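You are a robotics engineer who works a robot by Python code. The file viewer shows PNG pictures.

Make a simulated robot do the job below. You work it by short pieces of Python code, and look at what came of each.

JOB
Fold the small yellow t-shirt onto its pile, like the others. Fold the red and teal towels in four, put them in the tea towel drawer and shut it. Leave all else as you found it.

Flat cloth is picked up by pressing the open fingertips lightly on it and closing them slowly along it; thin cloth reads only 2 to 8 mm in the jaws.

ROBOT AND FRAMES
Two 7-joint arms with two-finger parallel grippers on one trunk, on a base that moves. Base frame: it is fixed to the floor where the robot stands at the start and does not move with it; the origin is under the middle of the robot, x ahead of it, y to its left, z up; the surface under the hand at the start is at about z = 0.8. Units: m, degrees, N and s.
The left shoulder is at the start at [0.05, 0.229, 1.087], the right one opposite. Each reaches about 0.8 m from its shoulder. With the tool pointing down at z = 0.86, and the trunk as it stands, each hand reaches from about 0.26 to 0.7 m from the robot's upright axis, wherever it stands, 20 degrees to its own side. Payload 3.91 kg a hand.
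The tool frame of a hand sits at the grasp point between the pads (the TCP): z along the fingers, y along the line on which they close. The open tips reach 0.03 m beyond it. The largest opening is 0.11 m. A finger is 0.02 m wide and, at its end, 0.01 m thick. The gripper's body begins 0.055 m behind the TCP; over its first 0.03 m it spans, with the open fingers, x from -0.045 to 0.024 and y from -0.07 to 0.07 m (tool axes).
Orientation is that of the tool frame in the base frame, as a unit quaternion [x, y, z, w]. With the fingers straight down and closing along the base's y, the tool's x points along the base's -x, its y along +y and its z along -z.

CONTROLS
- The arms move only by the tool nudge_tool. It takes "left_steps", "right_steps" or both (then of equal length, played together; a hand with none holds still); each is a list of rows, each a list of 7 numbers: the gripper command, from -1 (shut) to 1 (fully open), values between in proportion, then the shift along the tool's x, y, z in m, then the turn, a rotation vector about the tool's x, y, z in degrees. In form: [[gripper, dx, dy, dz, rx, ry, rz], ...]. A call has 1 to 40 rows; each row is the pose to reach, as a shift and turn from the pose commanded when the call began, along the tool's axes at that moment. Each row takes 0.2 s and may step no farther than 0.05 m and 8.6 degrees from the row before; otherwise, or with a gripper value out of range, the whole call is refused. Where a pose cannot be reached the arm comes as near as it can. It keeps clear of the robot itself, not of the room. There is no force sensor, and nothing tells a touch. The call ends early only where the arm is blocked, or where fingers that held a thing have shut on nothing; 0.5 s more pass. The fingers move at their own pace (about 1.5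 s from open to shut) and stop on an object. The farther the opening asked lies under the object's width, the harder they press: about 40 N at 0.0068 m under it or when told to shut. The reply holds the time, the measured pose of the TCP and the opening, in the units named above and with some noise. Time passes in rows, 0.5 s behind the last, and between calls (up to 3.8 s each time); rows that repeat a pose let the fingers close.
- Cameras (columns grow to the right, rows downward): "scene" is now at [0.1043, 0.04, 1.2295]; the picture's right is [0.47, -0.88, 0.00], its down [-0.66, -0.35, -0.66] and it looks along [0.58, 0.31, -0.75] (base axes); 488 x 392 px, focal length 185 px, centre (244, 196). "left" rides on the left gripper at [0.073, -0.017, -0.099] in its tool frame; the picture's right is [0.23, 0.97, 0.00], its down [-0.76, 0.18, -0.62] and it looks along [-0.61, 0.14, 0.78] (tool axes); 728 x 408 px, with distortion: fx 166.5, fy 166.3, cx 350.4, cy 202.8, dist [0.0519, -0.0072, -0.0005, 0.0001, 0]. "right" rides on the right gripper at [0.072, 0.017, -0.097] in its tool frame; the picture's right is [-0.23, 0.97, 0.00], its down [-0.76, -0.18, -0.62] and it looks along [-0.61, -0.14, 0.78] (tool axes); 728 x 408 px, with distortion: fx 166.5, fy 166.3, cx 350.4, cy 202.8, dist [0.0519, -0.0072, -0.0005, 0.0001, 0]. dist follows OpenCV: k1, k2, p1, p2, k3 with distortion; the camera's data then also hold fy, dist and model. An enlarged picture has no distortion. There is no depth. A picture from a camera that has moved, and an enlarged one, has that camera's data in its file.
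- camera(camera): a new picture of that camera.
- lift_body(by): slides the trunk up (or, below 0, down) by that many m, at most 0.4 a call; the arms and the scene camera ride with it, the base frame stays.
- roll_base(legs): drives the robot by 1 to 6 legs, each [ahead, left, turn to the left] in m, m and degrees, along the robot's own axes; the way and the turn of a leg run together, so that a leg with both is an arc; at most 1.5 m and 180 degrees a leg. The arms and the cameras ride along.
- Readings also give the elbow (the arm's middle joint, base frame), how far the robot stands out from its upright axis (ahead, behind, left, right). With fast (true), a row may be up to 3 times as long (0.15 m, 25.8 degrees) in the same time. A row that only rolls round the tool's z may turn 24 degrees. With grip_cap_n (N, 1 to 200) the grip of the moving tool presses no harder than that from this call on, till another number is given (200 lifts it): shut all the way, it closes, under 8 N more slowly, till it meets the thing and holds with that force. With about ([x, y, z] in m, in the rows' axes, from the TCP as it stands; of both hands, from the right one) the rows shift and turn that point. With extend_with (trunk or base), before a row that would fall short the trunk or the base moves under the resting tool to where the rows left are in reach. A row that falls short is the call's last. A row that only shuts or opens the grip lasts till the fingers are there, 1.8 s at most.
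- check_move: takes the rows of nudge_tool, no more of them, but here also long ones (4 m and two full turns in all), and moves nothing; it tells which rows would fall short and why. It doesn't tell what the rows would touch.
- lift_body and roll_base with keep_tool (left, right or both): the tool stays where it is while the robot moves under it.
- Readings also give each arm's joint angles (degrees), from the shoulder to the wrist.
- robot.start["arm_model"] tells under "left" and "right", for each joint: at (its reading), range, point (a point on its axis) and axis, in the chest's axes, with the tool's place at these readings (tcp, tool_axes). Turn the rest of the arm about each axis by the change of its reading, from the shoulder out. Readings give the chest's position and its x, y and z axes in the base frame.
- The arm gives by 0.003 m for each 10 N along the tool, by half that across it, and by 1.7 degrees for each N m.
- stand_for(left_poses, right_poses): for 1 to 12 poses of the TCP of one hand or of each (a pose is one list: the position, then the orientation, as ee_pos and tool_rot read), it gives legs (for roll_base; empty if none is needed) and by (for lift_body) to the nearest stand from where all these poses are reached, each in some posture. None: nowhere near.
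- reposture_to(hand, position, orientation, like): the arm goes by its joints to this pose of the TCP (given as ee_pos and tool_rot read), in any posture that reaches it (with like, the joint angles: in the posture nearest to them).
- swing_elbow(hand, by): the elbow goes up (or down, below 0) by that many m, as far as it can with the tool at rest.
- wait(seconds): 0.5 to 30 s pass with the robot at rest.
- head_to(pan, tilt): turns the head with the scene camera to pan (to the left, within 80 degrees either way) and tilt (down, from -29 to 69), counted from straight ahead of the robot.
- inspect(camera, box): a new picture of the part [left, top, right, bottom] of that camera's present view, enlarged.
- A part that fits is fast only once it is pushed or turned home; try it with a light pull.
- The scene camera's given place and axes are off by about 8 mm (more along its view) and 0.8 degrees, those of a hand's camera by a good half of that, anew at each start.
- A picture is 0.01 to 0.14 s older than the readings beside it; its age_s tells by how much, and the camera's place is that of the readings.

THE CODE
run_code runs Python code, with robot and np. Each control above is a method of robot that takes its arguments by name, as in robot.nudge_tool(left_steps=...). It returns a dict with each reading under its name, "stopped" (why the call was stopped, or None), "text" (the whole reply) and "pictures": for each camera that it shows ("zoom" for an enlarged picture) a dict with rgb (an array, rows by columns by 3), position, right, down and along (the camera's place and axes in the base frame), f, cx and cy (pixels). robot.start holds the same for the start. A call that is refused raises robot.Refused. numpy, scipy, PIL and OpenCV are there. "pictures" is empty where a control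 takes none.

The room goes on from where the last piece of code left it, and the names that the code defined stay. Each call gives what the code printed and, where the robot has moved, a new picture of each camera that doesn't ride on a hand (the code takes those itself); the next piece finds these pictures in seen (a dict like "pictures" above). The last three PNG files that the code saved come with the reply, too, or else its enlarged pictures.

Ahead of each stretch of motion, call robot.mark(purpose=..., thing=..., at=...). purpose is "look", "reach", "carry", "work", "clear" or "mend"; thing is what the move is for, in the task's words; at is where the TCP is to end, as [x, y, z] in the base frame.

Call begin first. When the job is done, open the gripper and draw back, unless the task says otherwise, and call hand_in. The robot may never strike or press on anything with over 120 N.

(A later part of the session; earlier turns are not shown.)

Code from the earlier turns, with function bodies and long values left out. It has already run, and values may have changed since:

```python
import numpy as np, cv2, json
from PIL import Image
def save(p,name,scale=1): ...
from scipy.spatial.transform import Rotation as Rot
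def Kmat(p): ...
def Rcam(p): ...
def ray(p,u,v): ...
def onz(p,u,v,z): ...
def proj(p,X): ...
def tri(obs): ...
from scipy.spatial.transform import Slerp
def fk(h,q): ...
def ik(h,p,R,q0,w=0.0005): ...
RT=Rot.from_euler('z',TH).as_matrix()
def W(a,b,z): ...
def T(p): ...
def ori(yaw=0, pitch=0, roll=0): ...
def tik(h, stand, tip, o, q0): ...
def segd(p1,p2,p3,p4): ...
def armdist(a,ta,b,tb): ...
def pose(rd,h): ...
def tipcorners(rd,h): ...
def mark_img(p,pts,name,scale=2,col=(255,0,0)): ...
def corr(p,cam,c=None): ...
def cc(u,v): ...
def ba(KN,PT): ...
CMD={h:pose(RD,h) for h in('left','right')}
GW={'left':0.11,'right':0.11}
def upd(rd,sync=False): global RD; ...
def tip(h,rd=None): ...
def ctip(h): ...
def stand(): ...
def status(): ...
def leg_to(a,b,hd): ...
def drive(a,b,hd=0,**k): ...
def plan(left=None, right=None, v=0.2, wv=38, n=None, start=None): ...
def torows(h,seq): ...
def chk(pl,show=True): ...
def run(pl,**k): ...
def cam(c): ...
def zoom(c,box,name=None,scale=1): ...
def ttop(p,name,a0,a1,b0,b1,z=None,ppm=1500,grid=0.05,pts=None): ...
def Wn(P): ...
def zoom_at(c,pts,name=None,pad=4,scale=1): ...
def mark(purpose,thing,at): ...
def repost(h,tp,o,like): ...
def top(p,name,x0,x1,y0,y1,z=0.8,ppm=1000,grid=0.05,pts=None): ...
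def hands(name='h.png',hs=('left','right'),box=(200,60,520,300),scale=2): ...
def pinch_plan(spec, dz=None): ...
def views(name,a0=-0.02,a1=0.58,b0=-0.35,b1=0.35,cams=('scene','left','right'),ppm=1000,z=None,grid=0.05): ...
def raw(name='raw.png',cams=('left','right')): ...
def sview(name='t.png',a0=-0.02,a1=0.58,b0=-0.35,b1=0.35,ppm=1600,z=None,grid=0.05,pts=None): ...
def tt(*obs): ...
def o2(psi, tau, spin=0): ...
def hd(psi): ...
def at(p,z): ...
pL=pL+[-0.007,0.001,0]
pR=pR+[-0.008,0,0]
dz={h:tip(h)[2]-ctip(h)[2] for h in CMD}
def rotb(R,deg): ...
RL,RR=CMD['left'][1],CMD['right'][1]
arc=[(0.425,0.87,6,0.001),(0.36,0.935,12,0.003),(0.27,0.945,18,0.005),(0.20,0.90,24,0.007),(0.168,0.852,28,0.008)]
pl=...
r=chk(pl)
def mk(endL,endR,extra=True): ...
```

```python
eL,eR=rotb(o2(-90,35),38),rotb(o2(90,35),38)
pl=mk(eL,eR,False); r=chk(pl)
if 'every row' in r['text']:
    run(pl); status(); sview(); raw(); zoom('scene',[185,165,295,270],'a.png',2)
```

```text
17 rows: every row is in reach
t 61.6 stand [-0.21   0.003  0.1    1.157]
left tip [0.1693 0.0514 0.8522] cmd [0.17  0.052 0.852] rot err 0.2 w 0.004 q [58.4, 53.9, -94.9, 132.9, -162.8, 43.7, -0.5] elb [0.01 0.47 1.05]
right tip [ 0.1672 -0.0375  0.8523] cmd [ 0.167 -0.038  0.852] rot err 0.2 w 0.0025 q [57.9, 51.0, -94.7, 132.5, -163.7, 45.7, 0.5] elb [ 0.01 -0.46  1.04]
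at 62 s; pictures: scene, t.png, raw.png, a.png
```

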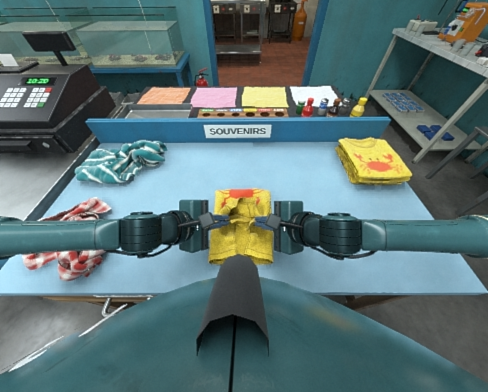

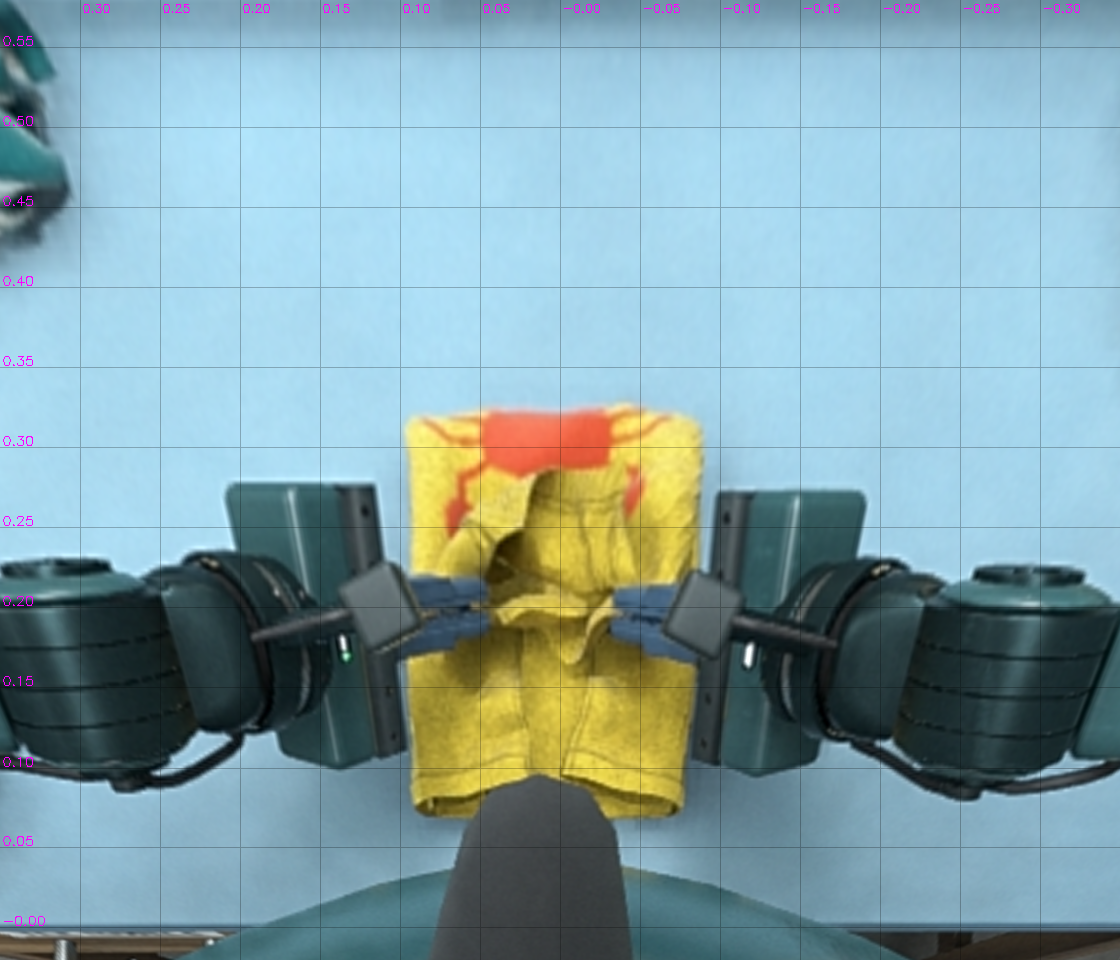

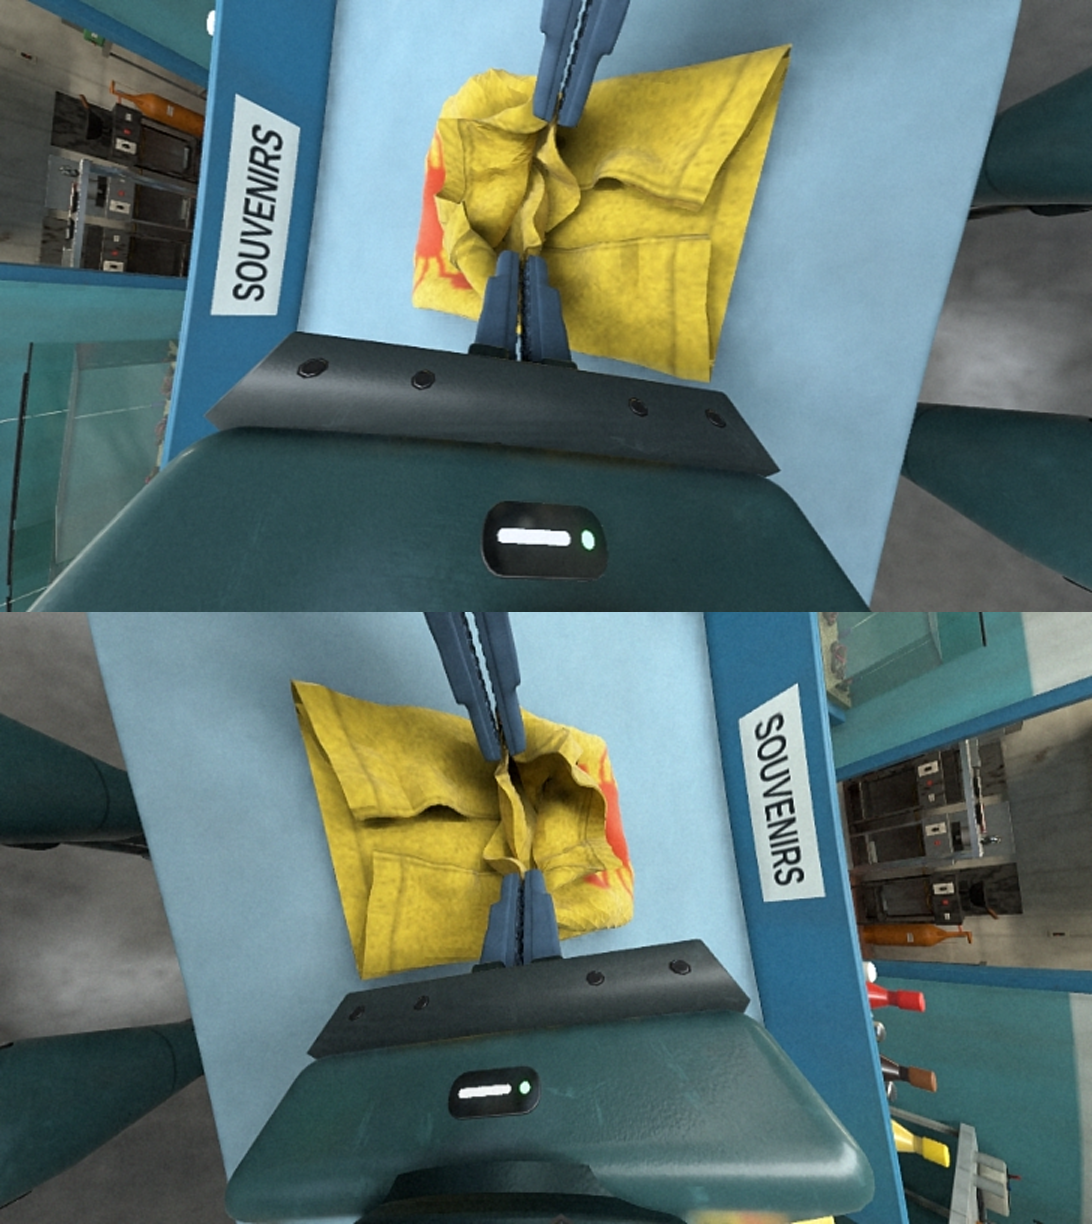

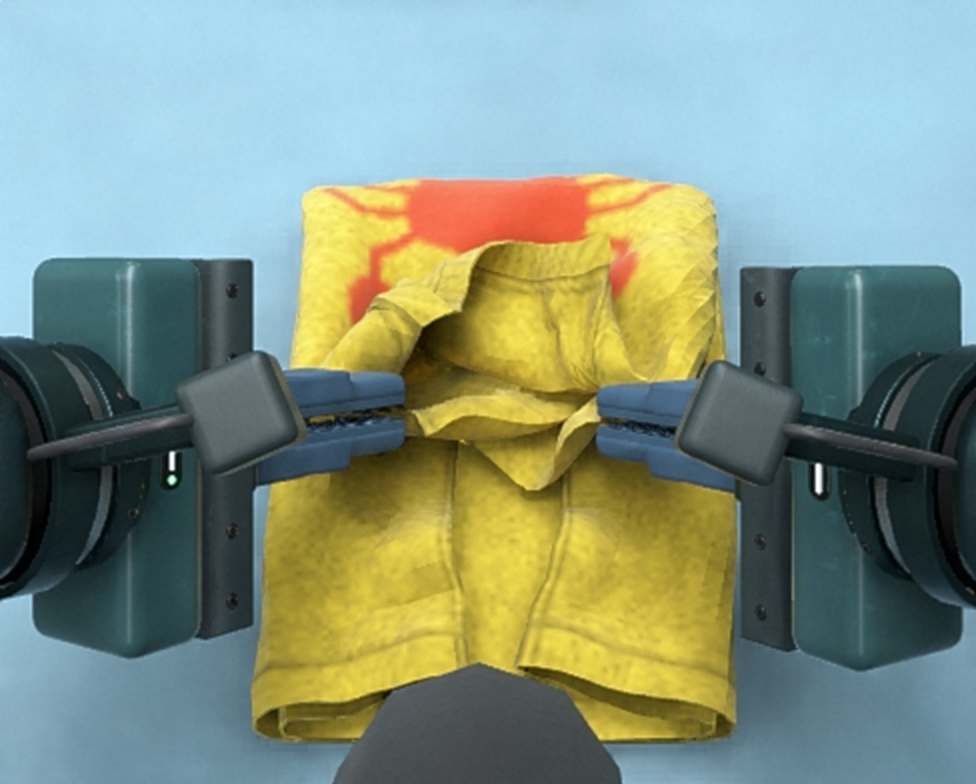

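```python
eL,eR=rotb(o2(-92,38),28),rotb(o2(92,38),28)
pl=plan(left=[((0.108,0.055,0.842),eL,0)],right=[((0.106,-0.041,0.842),eR,0)],v=0.09); r=chk(pl)
if 'every row' in r['text']:
    run(pl); status(); sview(a0=0,a1=0.35,b0=-0.2,b1=0.2,ppm=2500,z=0.818,grid=0.02); raw(); zoom('scene',[185,175,295,275],'a.png',2)
```

```text
4 rows: every row is in reach
t 64.0 stand [-0.21   0.003  0.1    1.157]
left tip [0.1087 0.0552 0.842 ] cmd [0.108 0.055 0.842] rot err 0.2 w 0.004 q [57.5, 58.1, -97.4, 138.3, -154.7, 41.6, -3.2] elb [-0.01  0.48  1.06]
right tip [ 0.1059 -0.0406  0.8421] cmd [ 0.106 -0.041  0.842] rot err 0.1 w 0.0025 q [57.0, 54.7, -97.0, 137.9, -155.4, 43.9, -1.7] elb [-0.   -0.47  1.05]
at 64 s; pictures: scene, t.png, raw.png, a.png
```

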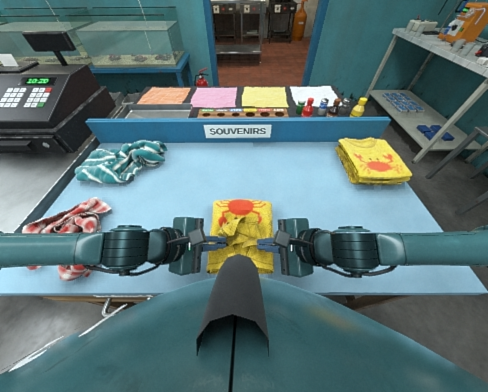

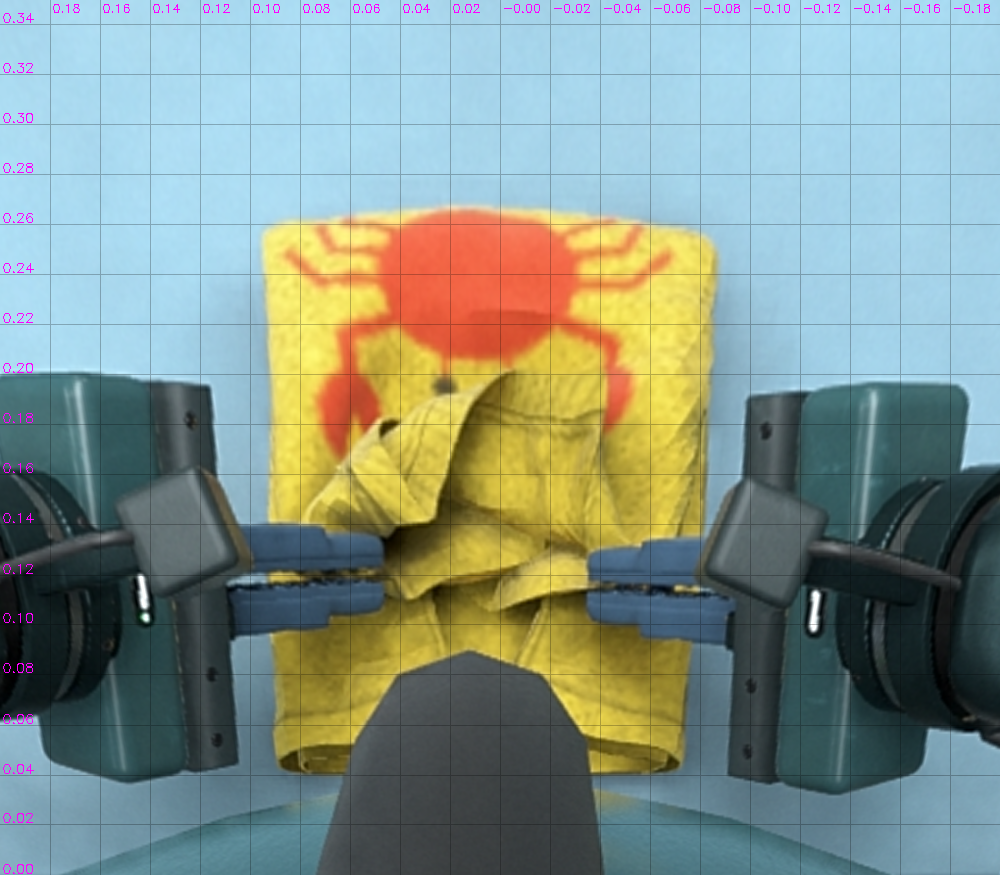

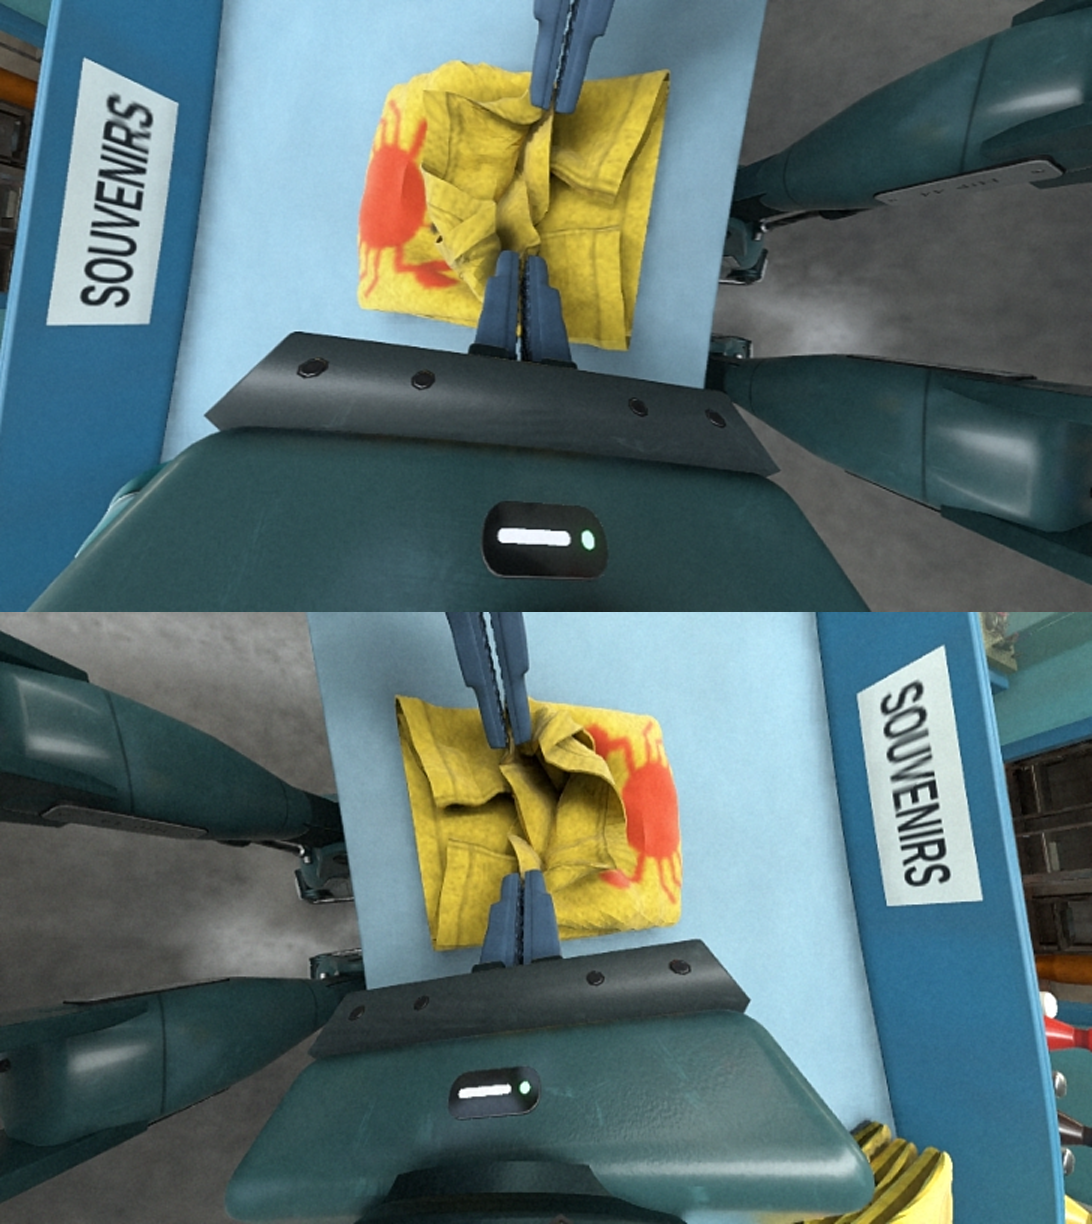

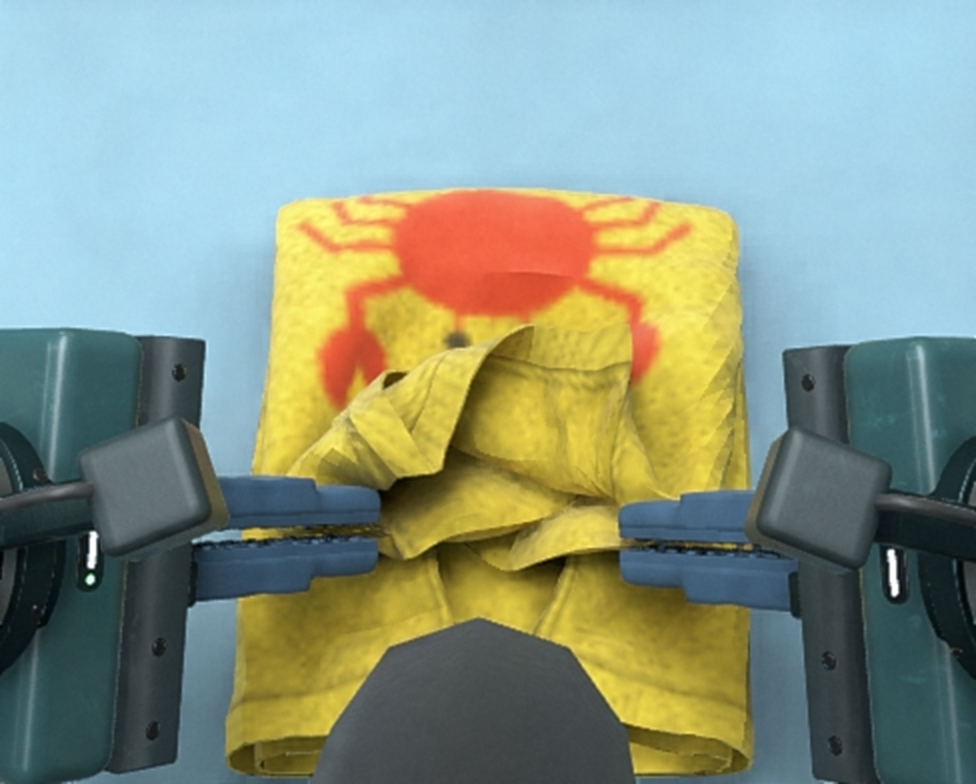

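```python
A=[(0.112,0.885,24),(0.105,0.917,20),(0.08,0.885,16),(0.07,0.845,14)]
pl=plan(left=[((a+0.001,0.055,z),rotb(o2(-92,40),d),0) for a,z,d in A],right=[((a-0.001,-0.041,z),rotb(o2(92,40),d),0) for a,z,d in A],v=0.1); r=chk(pl)
if 'every row' in r['text']:
    run(pl); status(); sview(a0=-0.02,a1=0.33,b0=-0.2,b1=0.2,ppm=2500,z=0.818,grid=0.02); raw(); zoom('scene',[185,185,295,285],'a.png',2)
```

```text
11 rows: every row is in reach
t 66.9 stand [-0.21   0.003  0.1    1.158]
left tip [0.0711 0.0553 0.845 ] cmd [0.071 0.055 0.845] rot err 0.2 w 0.004 q [63.1, 59.6, -100.6, 139.4, -134.7, 38.6, -7.3] elb [-0.01  0.49  1.08]
right tip [ 0.0685 -0.0406  0.8445] cmd [ 0.069 -0.041  0.845] rot err 0.2 w 0.0023 q [61.5, 56.3, -99.0, 139.0, -136.4, 40.8, -4.9] elb [-0.   -0.48  1.07]
at 68 s; pictures: scene, t.png, raw.png, a.png
```

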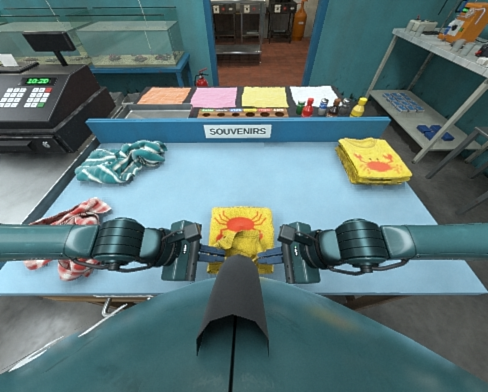

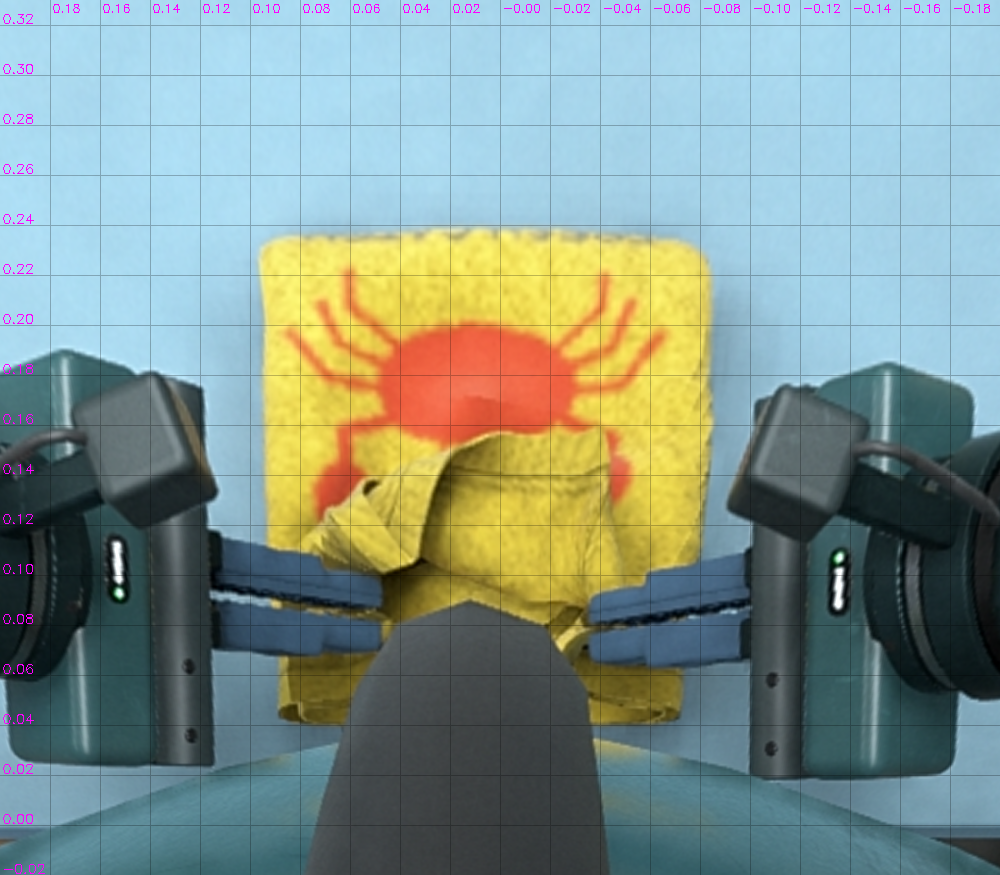

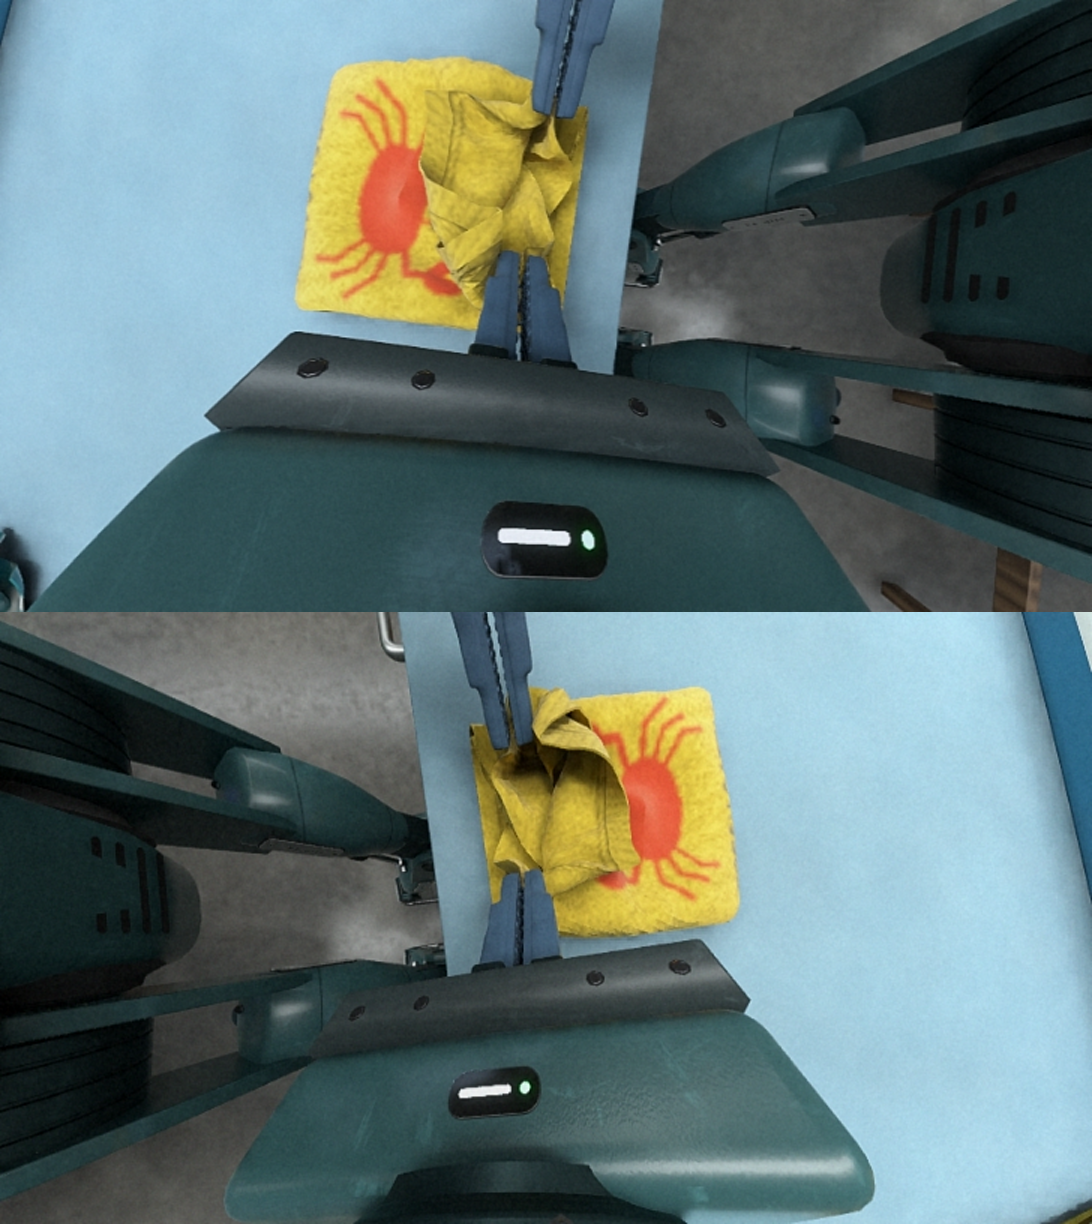

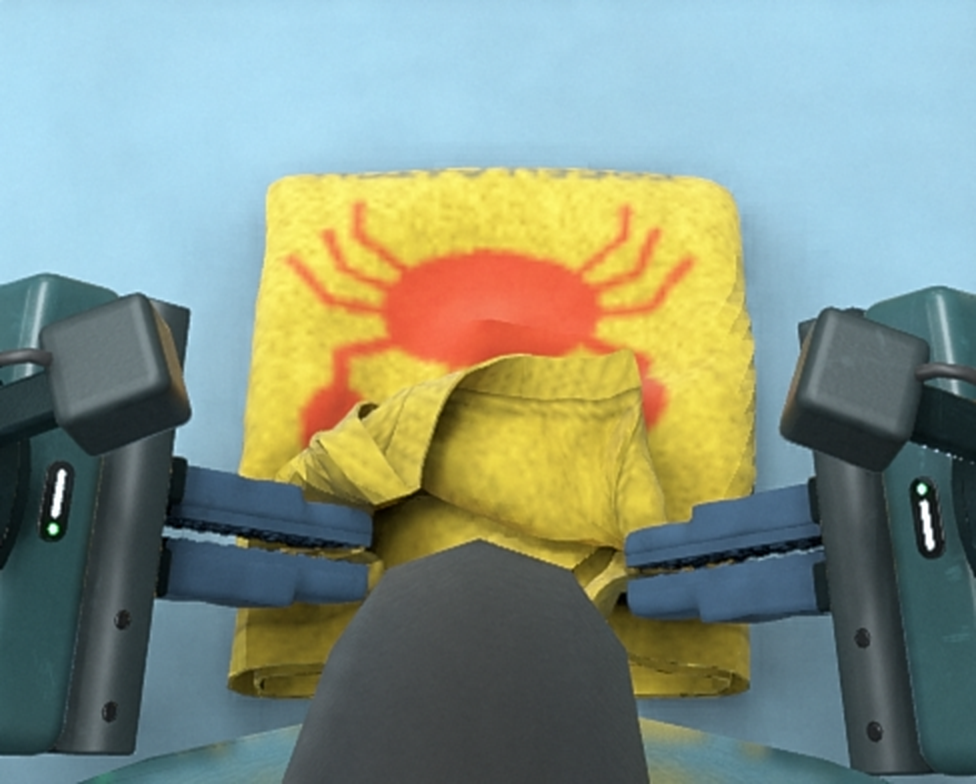

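```python
pl=plan(left=[((0.066,0.057,0.845),rotb(o2(-92,40),14),0.022),((0.066,0.08,0.872),rotb(o2(-92,38),10),0.025),((0.15,0.075,0.90),o2(-90,30),0.02)],
        right=[((0.064,-0.043,0.845),rotb(o2(92,40),14),0.022),((0.064,-0.066,0.872),rotb(o2(92,38),10),0.025),((0.15,-0.06,0.90),o2(90,30),0.02)],v=[0.1,0.12,0.18],n=[3,None,None]); r=chk(pl)
if 'every row' in r['text']:
    mark('clear','small yellow t-shirt, collar end',(0.15,0.075,0.92))
    run(pl); status(); raw(); zoom('scene',[185,185,295,285],'a.png',2)
```

```text
8 rows: every row is in reach
t 70.7 stand [-0.21   0.003  0.1    1.157]
left tip [0.1504 0.0749 0.9005] cmd [0.15  0.075 0.9  ] rot err 0.0 w 0.0189 q [82.7, 52.2, -95.3, 123.4, -88.9, 55.1, -22.0] elb [0.04 0.46 1.13]
right tip [ 0.1495 -0.0588  0.9003] cmd [ 0.15 -0.06  0.9 ] rot err 0.2 w 0.0193 q [81.5, 49.2, -93.9, 122.9, -90.9, 55.8, -19.1] elb [ 0.05 -0.45  1.12]
at 71 s; pictures: scene, raw.png, a.png
```

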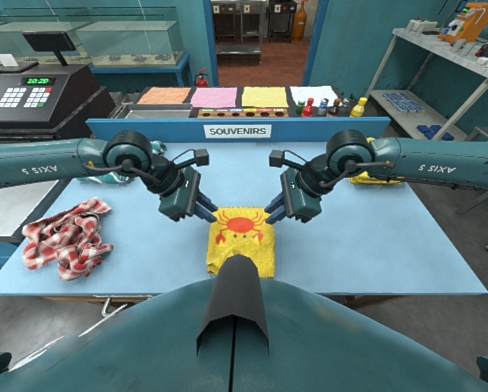

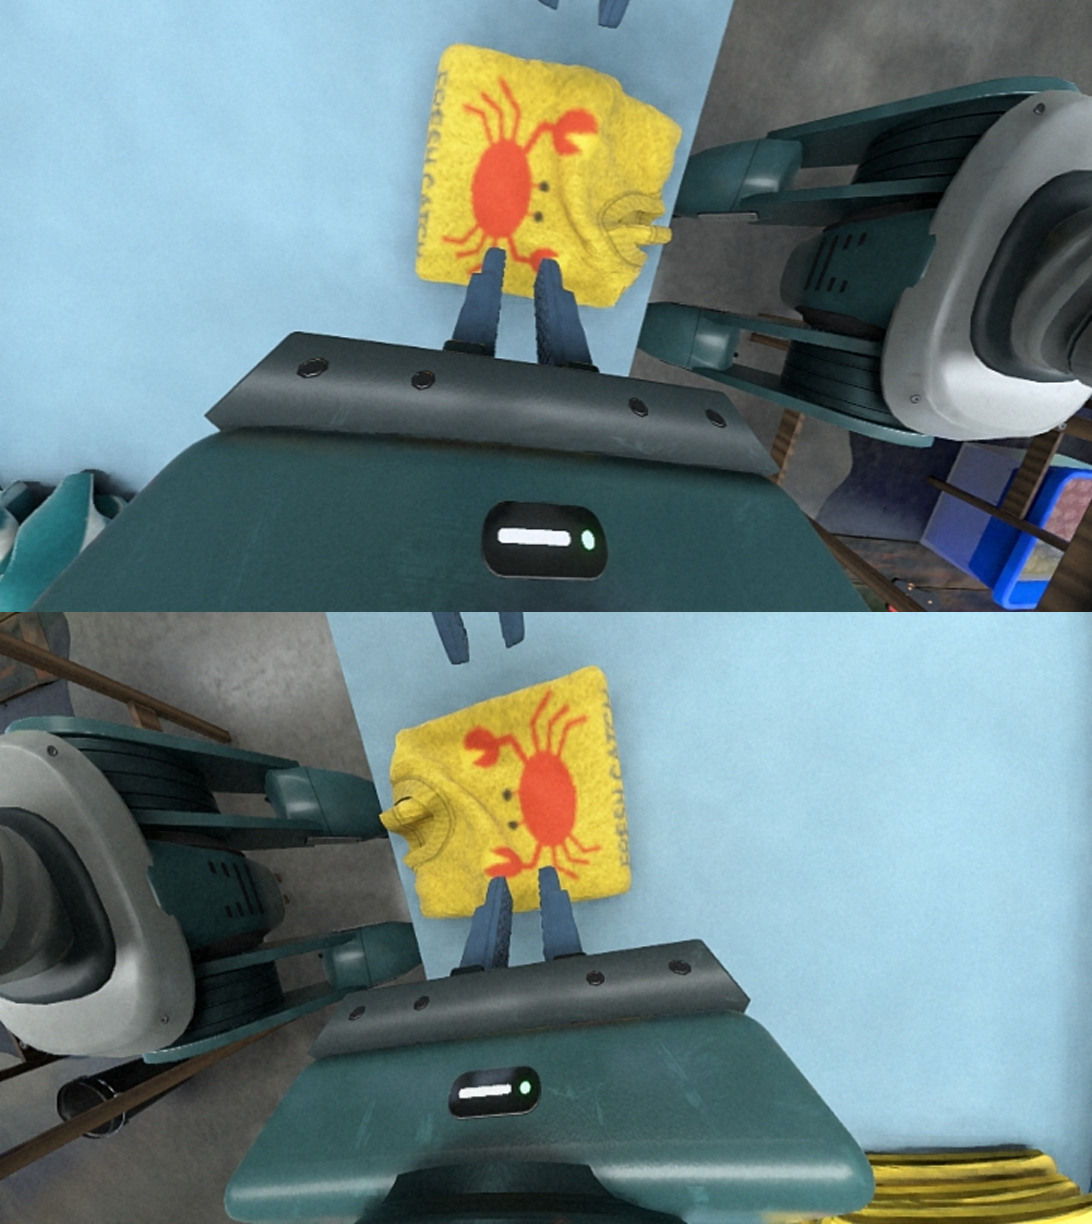

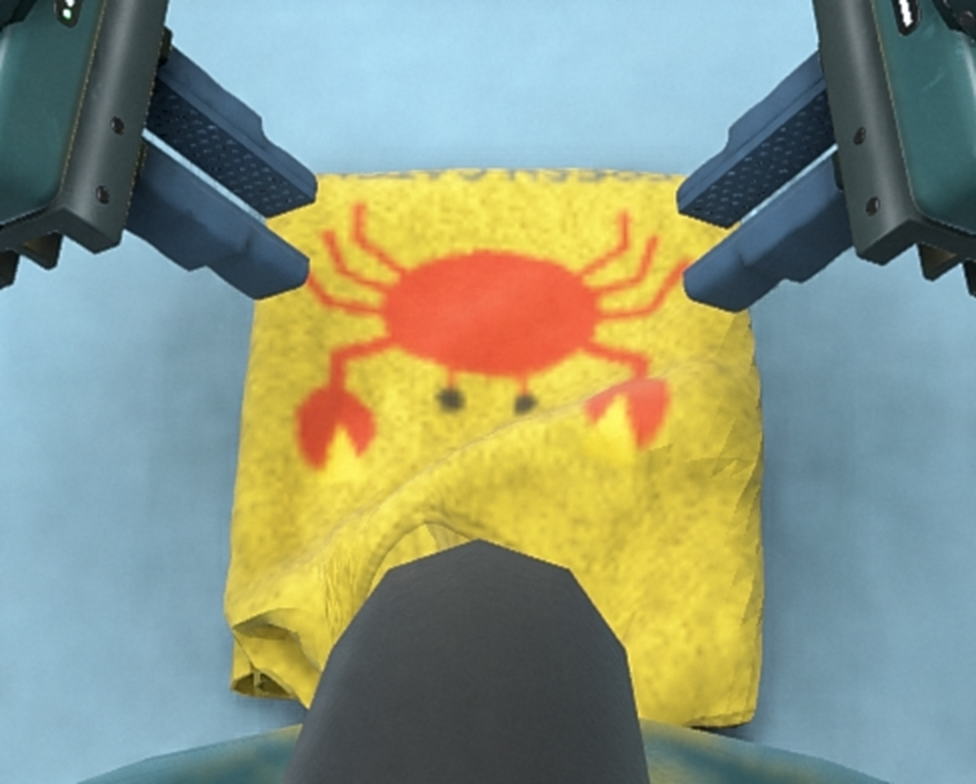

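```python
za=zoom('left',(262,20,472,215),'b.png',1.8); zb=zoom('right',(240,25,440,215),'c.png',1.8)
a=ttop(za,None,-0.02,0.27,-0.11,0.13,z=0.818,ppm=3000,grid=0.02);b=ttop(zb,None,-0.02,0.27,-0.11,0.13,z=0.818,ppm=3000,grid=0.02)
Image.fromarray(np.hstack([a,b])).save('t.png')
```

```text
at 71 s; pictures: b.png, c.png, t.png
```

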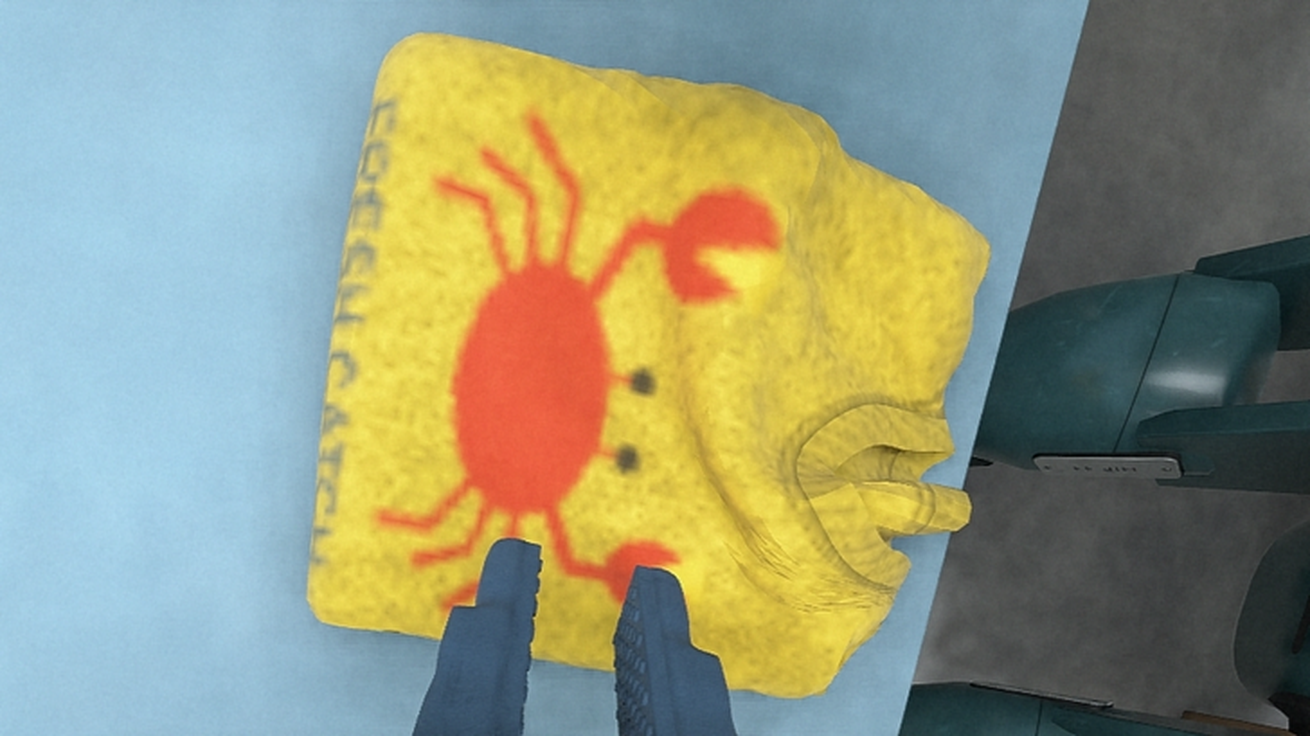

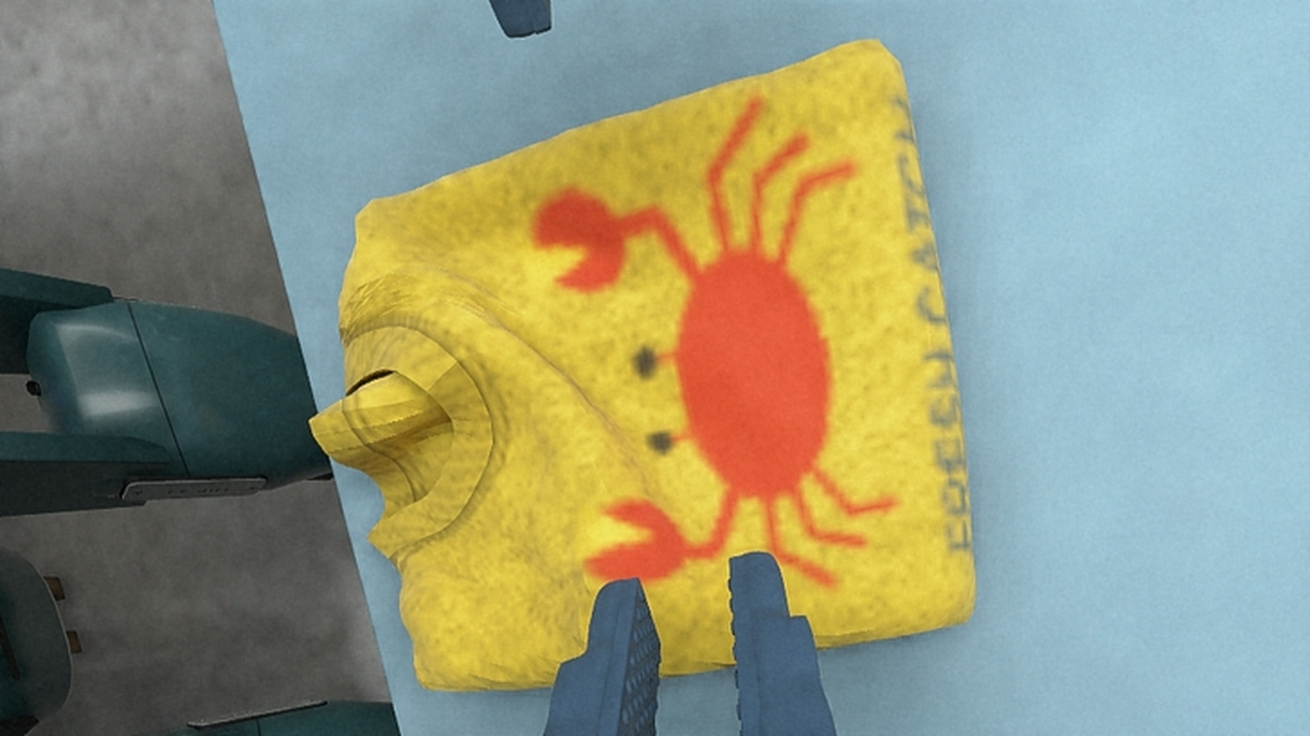

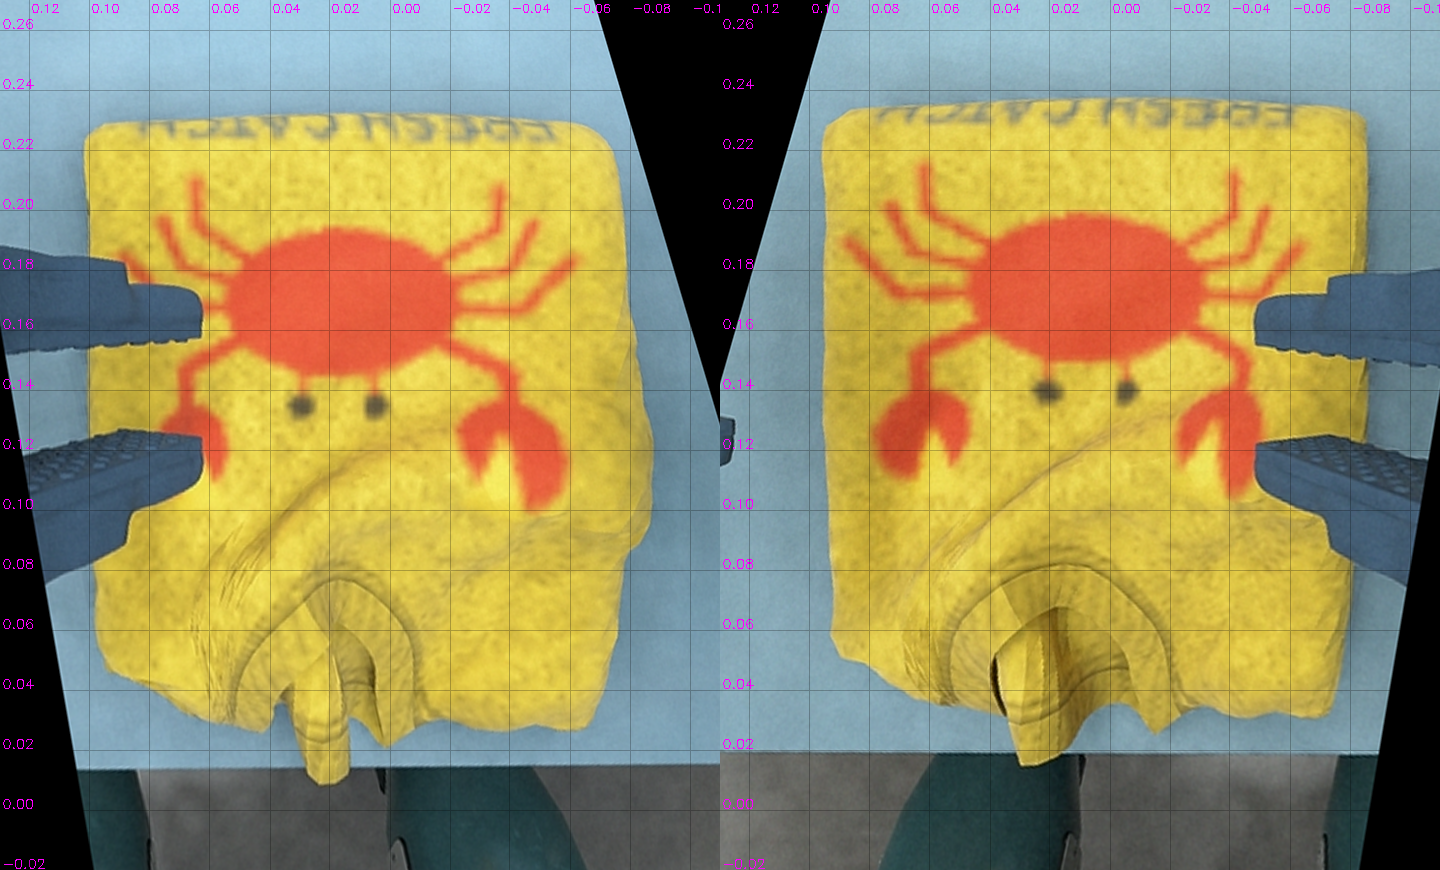

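```python
def touch(hs,zmin,want=0.0012,step=0.003):
    # lower the given hands in small steps until each is held up by about `want`
    for it in range(12):
        d={h:tip(h)[2]-ctip(h)[2] for h in hs}
        todo=[h for h in hs if d[h]<want and ctip(h)[2]>zmin+1e-4]
        if not todo: break
        run({h:[(CMD[h][0]-[0,0,min(step,ctip(h)[2]-zmin)],CMD[h][1],GW[h])] for h in todo})
    return {h:round(float(tip(h)[2]-ctip(h)[2]),4) for h in hs}
mark('work','small yellow t-shirt, smooth the shoulders',(0.045,0.085,0.84))
pl=plan(left=[((0.07,0.062,0.86),o2(-90,25),0.014),((0.062,0.060,0.825),o2(-90,25),0.014),((0.062,0.060,0.8135),o2(-90,25),0.014)],
        right=[((0.065,-0.034,0.86),o2(90,25),0.014),((0.058,-0.030,0.825),o2(90,25),0.014),((0.058,-0.030,0.8135),o2(90,25),0.014)],v=[0.16,0.1,0.04]); r=chk(pl)
if 'every row' in r['text']:
    run(pl); status(); hands(box=(230,60,490,260))
```

```text
8 rows: every row is in reach
t 73.3 stand [-0.21   0.003  0.1    1.158]
left tip [0.062  0.0595 0.8151] cmd [0.062  0.06   0.8135] rot err 0.1 w 0.0128 q [72.3, 47.6, -105.6, 133.4, -119.2, 53.1, 0.6] elb [0.05 0.44 1.09]
right tip [ 0.0574 -0.0292  0.8138] cmd [ 0.058  -0.03    0.8135] rot err 0.3 w 0.0134 q [72.1, 40.5, -105.7, 132.0, -122.1, 55.0, 7.2] elb [ 0.07 -0.42  1.08]
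at 73 s; pictures: scene, h.png
```

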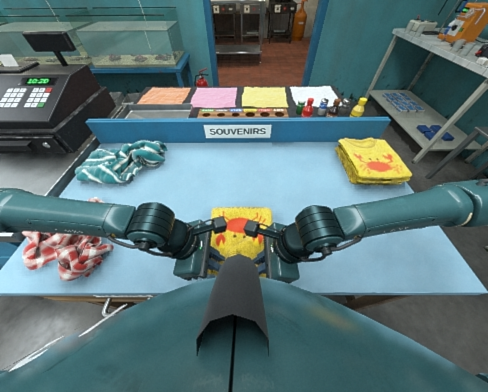

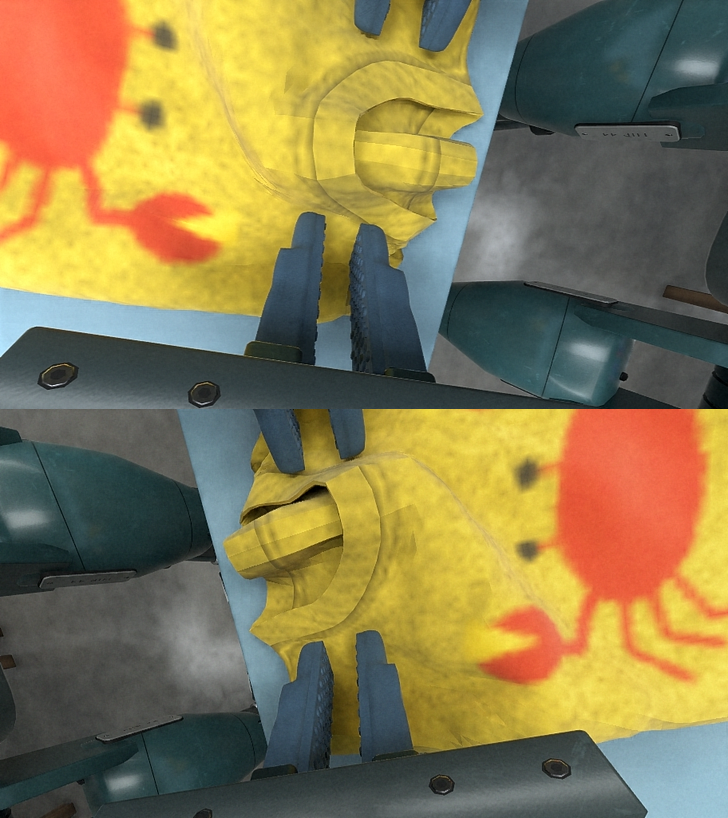

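```python
pl=plan(left=[((0.061,0.063,0.8135),o2(-90,25),0.014),((0.054,0.081,0.8135),o2(-90,25),0.014),((0.06,0.085,0.84),o2(-90,25),0.014),((0.10,0.11,0.89),o2(-90,25),0.02)],
        right=[((0.058,-0.032,0.8118),o2(90,25),0.014),((0.056,-0.049,0.8118),o2(90,25),0.014),((0.062,-0.052,0.84),o2(90,25),0.014),((0.12,-0.04,0.89),o2(90,22),0.03)],v=[0.05,0.03,0.12,0.2])
run(pl); status()
za=zoom('left',(240,20,490,215)); zb=zoom('right',(220,25,470,215))
a=ttop(za,None,-0.02,0.27,-0.11,0.13,z=0.818,ppm=3000,grid=0.02);b=ttop(zb,None,-0.02,0.27,-0.11,0.13,z=0.818,ppm=3000,grid=0.02)
Image.fromarray(np.hstack([a,b])).save('t.png'); zoom('scene',[185,185,295,285],'a.png',2)
```

```text
t 78.5 stand [-0.21   0.003  0.1    1.157]
left tip [0.1001 0.1101 0.89  ] cmd [0.1  0.11 0.89] rot err 0.2 w 0.0199 q [84.9, 59.5, -100.3, 134.2, -94.9, 57.1, -16.7] elb [0.01 0.49 1.14]
right tip [ 0.1199 -0.0399  0.8895] cmd [ 0.12 -0.04  0.89] rot err 0.3 w 0.03 q [85.1, 41.2, -98.4, 126.5, -98.1, 60.7, -4.5] elb [ 0.08 -0.42  1.13]
at 79 s; pictures: scene, t.png, a.png
```

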